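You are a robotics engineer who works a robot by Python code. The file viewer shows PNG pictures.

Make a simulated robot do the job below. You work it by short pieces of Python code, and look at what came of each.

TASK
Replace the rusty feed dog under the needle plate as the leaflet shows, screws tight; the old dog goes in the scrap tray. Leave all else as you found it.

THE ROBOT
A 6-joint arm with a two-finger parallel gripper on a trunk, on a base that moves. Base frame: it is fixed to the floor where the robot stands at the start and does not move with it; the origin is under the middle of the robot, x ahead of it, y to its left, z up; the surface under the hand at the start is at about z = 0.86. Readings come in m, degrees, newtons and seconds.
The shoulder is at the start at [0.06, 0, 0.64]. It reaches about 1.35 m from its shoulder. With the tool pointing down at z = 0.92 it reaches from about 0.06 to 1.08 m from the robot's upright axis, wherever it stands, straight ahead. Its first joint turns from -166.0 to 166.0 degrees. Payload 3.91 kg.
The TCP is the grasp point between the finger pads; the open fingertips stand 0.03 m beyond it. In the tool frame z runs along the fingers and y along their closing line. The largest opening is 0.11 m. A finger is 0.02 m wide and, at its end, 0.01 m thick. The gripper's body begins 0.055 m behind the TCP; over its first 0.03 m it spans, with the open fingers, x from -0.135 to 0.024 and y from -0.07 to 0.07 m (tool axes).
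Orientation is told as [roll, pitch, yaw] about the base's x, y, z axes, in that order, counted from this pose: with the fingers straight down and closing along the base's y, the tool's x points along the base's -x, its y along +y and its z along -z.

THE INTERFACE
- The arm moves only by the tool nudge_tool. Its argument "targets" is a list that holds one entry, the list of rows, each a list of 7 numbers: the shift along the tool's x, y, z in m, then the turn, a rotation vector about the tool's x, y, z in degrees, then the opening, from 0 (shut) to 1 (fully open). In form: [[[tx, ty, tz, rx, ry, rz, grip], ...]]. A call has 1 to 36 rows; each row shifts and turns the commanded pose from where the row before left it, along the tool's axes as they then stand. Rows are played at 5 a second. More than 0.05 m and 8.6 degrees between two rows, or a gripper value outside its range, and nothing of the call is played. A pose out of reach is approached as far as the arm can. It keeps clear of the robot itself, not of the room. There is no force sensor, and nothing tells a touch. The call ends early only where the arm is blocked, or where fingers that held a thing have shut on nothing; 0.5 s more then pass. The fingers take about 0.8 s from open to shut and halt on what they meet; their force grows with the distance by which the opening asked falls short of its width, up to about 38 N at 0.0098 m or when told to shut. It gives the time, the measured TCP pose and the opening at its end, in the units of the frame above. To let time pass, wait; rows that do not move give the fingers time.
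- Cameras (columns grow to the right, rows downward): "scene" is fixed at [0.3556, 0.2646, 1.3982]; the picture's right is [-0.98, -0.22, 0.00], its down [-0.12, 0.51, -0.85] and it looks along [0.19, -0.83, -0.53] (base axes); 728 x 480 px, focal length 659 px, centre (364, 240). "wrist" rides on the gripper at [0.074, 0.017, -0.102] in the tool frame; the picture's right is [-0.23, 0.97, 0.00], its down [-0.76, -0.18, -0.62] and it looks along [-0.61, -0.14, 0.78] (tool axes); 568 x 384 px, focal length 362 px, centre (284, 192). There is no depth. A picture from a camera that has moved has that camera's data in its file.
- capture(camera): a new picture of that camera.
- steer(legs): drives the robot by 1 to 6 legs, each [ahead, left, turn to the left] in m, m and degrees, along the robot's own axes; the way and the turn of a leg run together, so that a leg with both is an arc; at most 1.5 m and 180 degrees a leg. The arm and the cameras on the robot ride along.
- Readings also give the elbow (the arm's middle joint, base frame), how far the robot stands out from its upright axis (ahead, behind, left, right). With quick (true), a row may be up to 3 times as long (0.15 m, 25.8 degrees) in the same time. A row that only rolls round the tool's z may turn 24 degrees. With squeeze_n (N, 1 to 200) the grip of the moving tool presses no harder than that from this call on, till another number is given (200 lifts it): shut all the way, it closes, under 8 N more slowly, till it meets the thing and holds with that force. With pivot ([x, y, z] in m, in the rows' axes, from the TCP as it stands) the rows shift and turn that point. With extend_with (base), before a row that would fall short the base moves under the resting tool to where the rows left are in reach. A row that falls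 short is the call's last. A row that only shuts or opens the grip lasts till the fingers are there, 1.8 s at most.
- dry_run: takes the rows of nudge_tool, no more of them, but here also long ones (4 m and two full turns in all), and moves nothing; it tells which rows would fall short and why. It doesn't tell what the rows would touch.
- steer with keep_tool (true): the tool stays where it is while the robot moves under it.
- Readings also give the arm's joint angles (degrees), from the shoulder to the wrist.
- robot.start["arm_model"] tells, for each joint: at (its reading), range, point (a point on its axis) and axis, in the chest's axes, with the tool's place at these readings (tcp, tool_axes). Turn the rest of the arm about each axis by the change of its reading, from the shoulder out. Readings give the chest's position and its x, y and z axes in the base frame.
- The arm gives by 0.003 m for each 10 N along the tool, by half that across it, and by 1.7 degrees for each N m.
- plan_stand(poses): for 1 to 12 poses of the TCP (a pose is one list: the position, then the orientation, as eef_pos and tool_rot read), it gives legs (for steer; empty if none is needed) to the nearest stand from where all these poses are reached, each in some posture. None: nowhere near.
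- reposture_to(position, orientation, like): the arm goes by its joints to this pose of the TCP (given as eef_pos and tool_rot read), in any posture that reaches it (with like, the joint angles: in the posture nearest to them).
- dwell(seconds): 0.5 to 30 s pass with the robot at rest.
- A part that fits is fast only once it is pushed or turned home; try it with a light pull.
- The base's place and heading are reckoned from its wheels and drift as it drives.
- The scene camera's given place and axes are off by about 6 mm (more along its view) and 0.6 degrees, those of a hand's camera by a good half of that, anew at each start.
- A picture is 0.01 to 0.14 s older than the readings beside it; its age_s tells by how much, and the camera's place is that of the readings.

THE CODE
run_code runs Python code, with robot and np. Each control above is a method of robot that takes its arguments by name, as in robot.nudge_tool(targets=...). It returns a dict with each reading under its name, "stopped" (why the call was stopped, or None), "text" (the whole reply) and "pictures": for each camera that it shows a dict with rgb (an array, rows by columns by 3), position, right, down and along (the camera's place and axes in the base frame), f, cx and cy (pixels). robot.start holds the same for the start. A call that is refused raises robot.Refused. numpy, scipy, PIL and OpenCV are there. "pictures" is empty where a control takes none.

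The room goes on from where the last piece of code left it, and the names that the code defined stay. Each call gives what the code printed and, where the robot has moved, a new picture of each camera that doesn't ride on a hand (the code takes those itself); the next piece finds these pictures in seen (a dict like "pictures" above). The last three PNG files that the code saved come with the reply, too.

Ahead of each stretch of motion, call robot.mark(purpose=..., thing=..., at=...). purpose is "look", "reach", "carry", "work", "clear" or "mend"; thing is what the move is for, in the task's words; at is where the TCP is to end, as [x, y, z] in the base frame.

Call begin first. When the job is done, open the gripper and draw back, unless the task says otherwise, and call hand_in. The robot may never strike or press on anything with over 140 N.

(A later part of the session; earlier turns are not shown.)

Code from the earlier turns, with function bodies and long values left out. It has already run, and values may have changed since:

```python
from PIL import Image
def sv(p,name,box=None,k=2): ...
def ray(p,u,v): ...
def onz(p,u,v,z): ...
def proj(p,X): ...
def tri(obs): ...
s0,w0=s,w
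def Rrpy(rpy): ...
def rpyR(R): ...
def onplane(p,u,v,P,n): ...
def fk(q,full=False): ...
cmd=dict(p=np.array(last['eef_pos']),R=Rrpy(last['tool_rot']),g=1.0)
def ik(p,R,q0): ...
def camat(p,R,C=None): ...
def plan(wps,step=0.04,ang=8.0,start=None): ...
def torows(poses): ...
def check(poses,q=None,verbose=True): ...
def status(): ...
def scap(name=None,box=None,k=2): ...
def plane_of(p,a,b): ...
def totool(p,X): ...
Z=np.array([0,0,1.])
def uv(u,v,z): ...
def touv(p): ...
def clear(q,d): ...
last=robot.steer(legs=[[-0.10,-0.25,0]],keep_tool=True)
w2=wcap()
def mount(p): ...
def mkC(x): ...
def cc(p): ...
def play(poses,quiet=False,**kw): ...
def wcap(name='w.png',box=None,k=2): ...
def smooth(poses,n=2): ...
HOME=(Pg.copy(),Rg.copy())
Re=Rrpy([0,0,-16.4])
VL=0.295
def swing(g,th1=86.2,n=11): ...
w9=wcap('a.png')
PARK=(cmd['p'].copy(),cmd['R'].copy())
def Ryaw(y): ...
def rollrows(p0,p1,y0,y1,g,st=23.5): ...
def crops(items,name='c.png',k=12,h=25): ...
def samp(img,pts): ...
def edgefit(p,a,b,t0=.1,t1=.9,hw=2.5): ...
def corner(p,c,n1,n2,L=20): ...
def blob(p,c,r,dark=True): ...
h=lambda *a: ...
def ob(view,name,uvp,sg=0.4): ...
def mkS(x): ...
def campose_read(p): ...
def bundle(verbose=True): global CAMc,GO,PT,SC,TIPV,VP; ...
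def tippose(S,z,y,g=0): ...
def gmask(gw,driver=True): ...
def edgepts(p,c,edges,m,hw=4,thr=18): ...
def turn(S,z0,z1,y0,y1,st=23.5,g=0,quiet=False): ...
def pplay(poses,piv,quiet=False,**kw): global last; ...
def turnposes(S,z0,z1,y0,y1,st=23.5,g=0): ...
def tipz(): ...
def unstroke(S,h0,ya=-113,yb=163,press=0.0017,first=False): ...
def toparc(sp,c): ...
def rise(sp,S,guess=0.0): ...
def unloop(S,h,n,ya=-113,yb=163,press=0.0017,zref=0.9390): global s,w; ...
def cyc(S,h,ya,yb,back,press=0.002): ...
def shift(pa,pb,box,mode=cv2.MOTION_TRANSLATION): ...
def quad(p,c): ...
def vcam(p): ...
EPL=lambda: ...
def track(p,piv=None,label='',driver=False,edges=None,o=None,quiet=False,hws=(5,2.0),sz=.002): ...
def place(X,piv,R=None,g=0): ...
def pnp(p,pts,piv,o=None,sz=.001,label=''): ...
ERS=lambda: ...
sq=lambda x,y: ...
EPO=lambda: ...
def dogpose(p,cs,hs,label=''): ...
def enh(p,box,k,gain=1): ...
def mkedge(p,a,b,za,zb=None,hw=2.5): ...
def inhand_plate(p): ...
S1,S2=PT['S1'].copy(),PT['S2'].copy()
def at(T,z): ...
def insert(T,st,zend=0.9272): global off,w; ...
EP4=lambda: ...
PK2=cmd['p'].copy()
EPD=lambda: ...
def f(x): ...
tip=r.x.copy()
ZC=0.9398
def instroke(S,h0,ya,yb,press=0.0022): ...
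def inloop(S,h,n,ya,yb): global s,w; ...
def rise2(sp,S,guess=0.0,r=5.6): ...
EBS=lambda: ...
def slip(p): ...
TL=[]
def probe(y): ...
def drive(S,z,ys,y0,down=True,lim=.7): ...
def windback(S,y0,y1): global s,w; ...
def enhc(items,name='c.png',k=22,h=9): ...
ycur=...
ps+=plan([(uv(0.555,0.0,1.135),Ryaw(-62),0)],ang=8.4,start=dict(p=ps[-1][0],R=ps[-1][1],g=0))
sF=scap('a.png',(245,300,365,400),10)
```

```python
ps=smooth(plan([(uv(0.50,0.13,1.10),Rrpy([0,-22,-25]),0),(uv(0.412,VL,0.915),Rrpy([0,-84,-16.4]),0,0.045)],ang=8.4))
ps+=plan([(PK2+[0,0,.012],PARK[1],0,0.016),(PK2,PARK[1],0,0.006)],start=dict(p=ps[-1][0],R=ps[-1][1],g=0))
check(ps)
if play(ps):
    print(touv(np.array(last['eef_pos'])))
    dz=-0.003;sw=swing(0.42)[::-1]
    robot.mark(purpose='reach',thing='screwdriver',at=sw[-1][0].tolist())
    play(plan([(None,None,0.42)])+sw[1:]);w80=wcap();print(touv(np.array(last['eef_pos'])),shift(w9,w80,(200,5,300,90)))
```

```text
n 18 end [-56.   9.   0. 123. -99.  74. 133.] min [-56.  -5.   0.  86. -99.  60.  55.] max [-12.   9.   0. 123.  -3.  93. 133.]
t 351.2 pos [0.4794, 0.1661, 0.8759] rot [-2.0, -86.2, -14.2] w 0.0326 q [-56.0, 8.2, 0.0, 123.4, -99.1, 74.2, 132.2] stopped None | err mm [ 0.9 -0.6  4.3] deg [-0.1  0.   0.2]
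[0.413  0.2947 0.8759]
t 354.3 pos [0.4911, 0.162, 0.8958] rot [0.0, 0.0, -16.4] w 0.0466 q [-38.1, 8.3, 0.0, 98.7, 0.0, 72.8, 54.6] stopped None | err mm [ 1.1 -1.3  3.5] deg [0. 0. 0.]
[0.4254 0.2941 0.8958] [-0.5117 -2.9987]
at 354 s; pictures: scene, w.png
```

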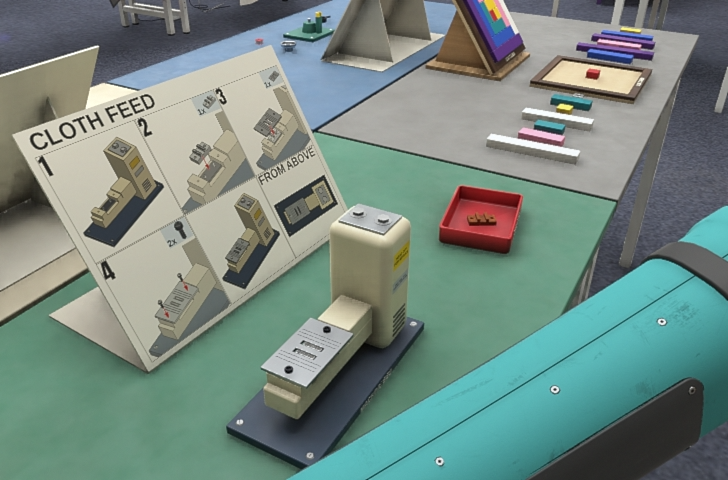

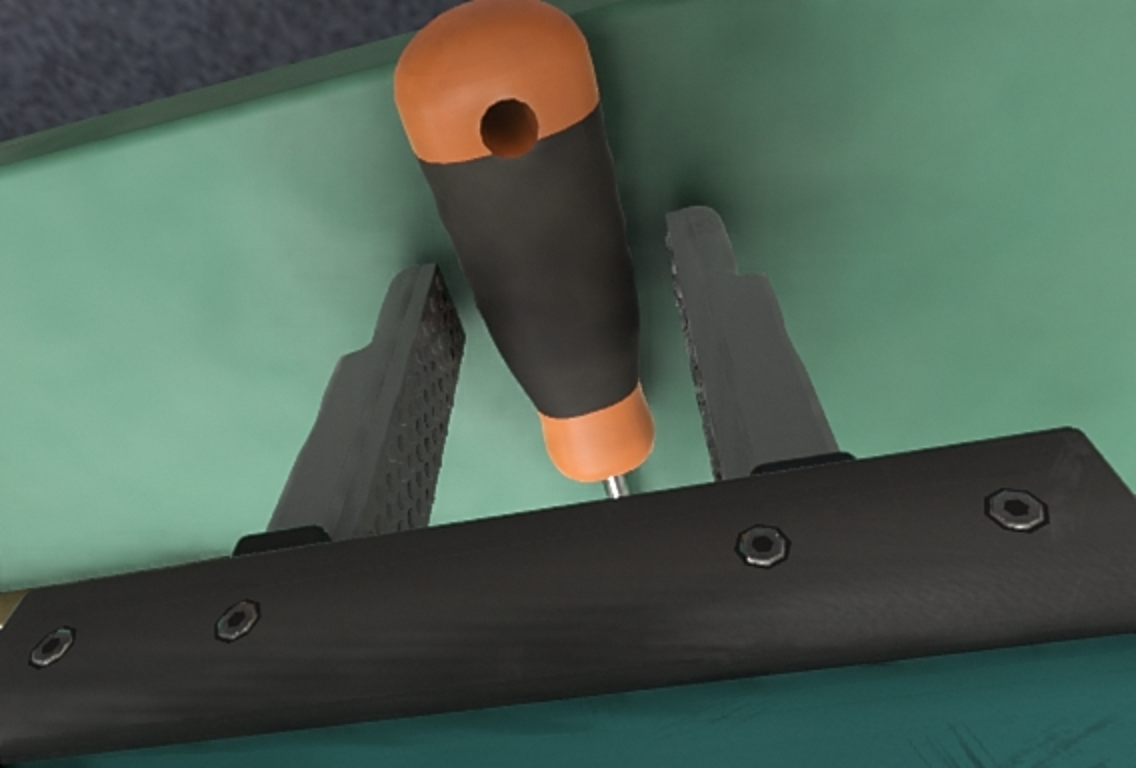

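```python
play(plan([(None,None,0.0)]))
Pg,Rg=HOME
robot.mark(purpose='carry',thing='screwdriver',at=Pg.tolist())
ps=smooth(plan([(uv(0.424,VL,0.93),Re,0,0.02),(uv(0.415,0.22,1.02),Re,0,0.047),(uv(0.40,0.03,1.09),Re,0,0.047),(uv(0.42,-0.25,1.12),Rrpy([0,0,-22]),0,0.047),(uv(0.52,-0.48,1.11),Rrpy([0,0,-50]),0,0.047),((0.62,-0.805,0.99),Rrpy([0,0,-90]),0,0.045),((0.693,-0.80,0.935),Rg,0,0.035),(Pg+[0,-.001,.008],Rg,0,.014)]))
check(ps)
if play(ps):
    w81=wcap();e=np.array(last['eef_pos'])-cmd['p'];print(e)
```

```text
t 355.2 pos [0.4908, 0.1616, 0.8962] rot [-0.1, 0.1, -16.4] w 0.0327 q [-38.0, 8.3, 0.0, 98.7, 0.0, 72.9, 54.5] stopped None | err mm [ 0.8 -1.7  3.9] deg [-0.1  0.1  0. ]
n 37 end [36. 33.  0. 63.  0. 84. 61.] min [-38. -19.   0.  59.   0.  74.   4.] max [ 41.  33.   0. 103.   0.  96.  61.]
t 364.2 pos [0.6969, -0.7785, 0.9044] rot [-0.3, 0.1, -97.3] w 0.0327 q [35.6, 31.8, 0.0, 63.4, 0.0, 84.7, 61.5] stopped None | err mm [-0.6 -0.5  1.4] deg [ 0.1  0.3 -0.3]
[-0.0006 -0.0005  0.0014]
at 364 s; pictures: scene, w.png
```

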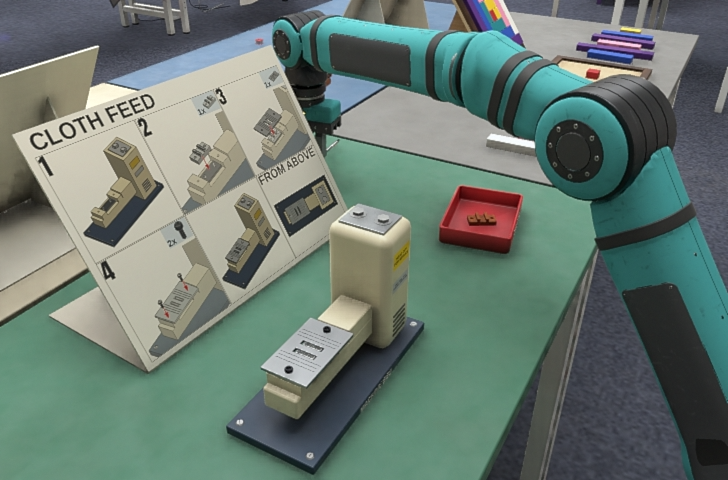

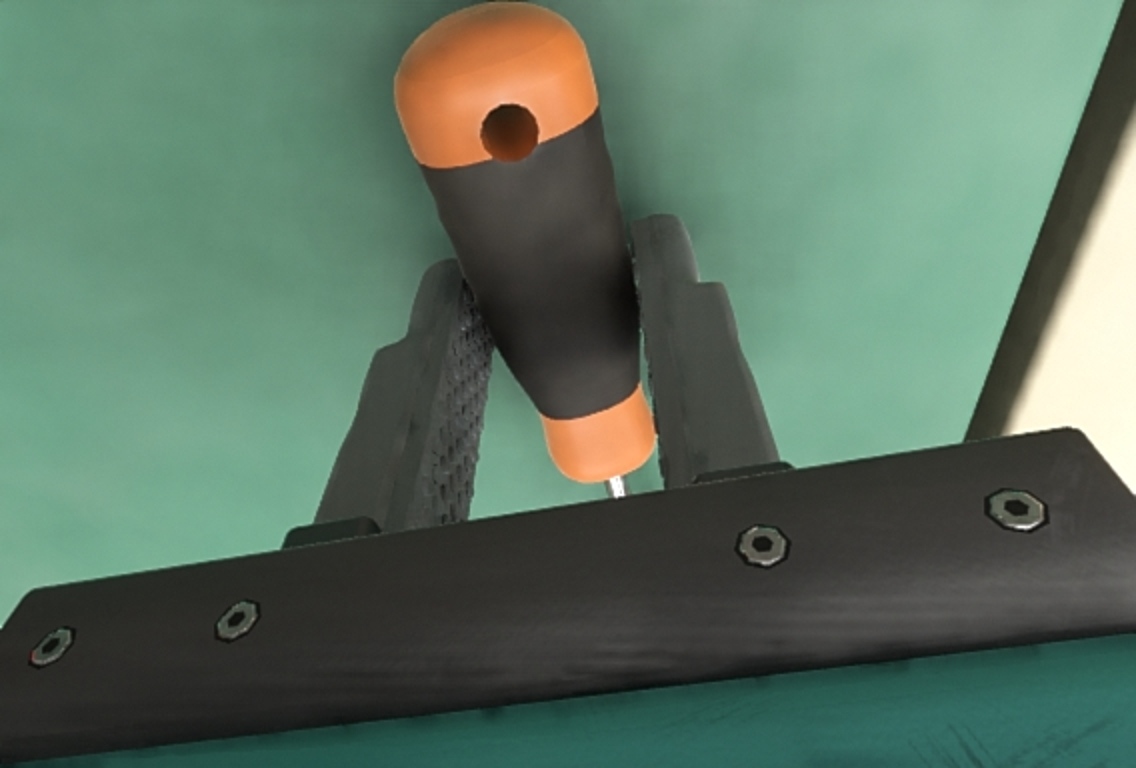

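```python
play(plan([(Pg-Z*.0012,Rg,0,.0045)]))
robot.mark(purpose='clear',thing='screwdriver',at=[0.558,-0.755,1.06])
play(plan([(None,None,0.5)]))
ps=smooth(plan([((0.695,-0.793,0.945),Rg,.55,.025),((0.665,-0.815,0.97),Rrpy([0,0,-92]),0.7),((0.558,-0.755,1.06),Rrpy([0,0,-25]),1.0)]),1)
play(ps);w82=wcap();sE=scap()
Image.fromarray(np.hstack([s0['rgb'][120:480,200:560],sE['rgb'][120:480,200:560]])).resize((1440,720),Image.BICUBIC).save('a.png')
print(shift(w2,w82,(225,120,412,228)),rise2(sE,S1),rise2(sE,S2),shift(s0,sE,(30,100,300,300)),shift(s0,sE,(440,232,520,256)))
```

```text
t 365.0 pos [0.6981, -0.7781, 0.8973] rot [-0.3, 0.1, -97.3] w 0.0327 q [35.6, 31.8, 0.0, 64.3, 0.0, 83.8, 61.6] stopped None | err mm [ 0.6 -1.1  3.5] deg [ 0.1  0.3 -0.3]
t 365.6 pos [0.6978, -0.7783, 0.8975] rot [-0.3, 0.1, -97.3] w 0.0546 q [35.6, 31.8, 0.0, 64.3, 0.0, 83.9, 61.6] stopped None | err mm [ 0.3 -1.3  3.7] deg [ 0.1  0.3 -0.3]
t 369.0 pos [0.5588, -0.7554, 1.0632] rot [0.0, -0.1, -25.0] w 0.1094 q [40.2, 18.7, 0.0, 67.3, 0.0, 93.7, -15.1] stopped None | err mm [ 0.8 -0.4  3.2] deg [-0.  -0.1  0. ]
[-0.774 -0.676] (np.float64(-0.04), array([0.02, 0.03])) (np.float64(-0.06), array([-0.02,  0.05])) [-0.0005 -0.0005] [0.0002 0.0364]
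at 369 s; pictures: scene, w.png, a.png
```

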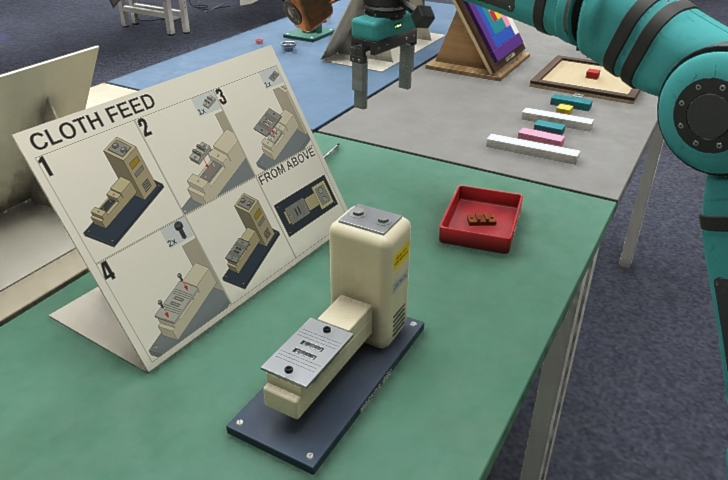

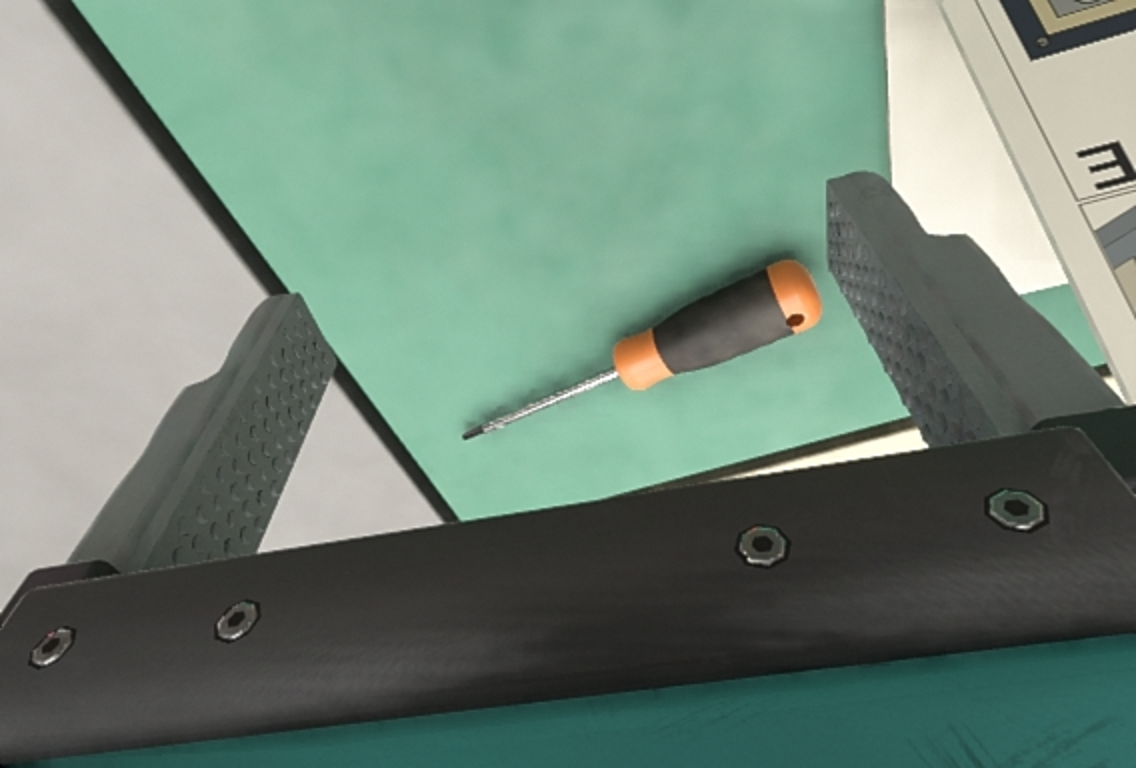

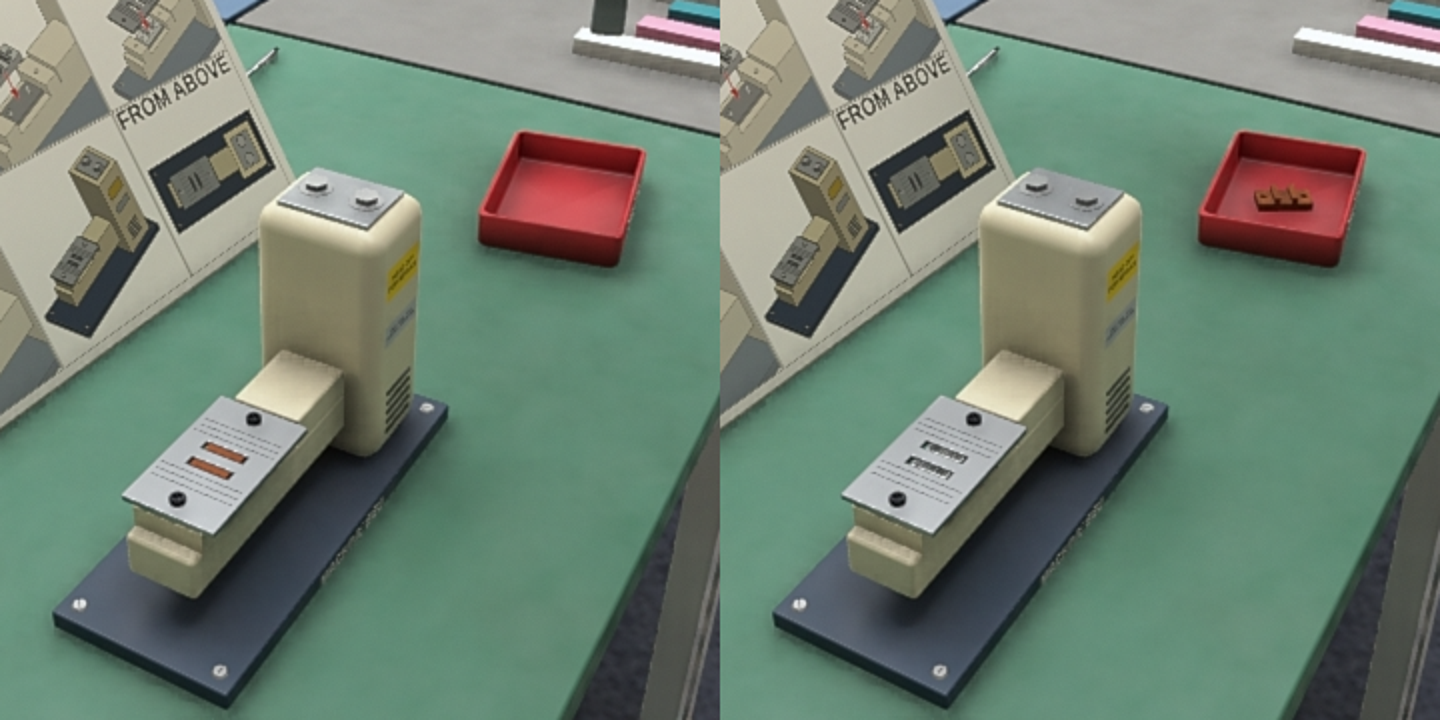

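Request:
hand_in()

```text
Handed in.
```

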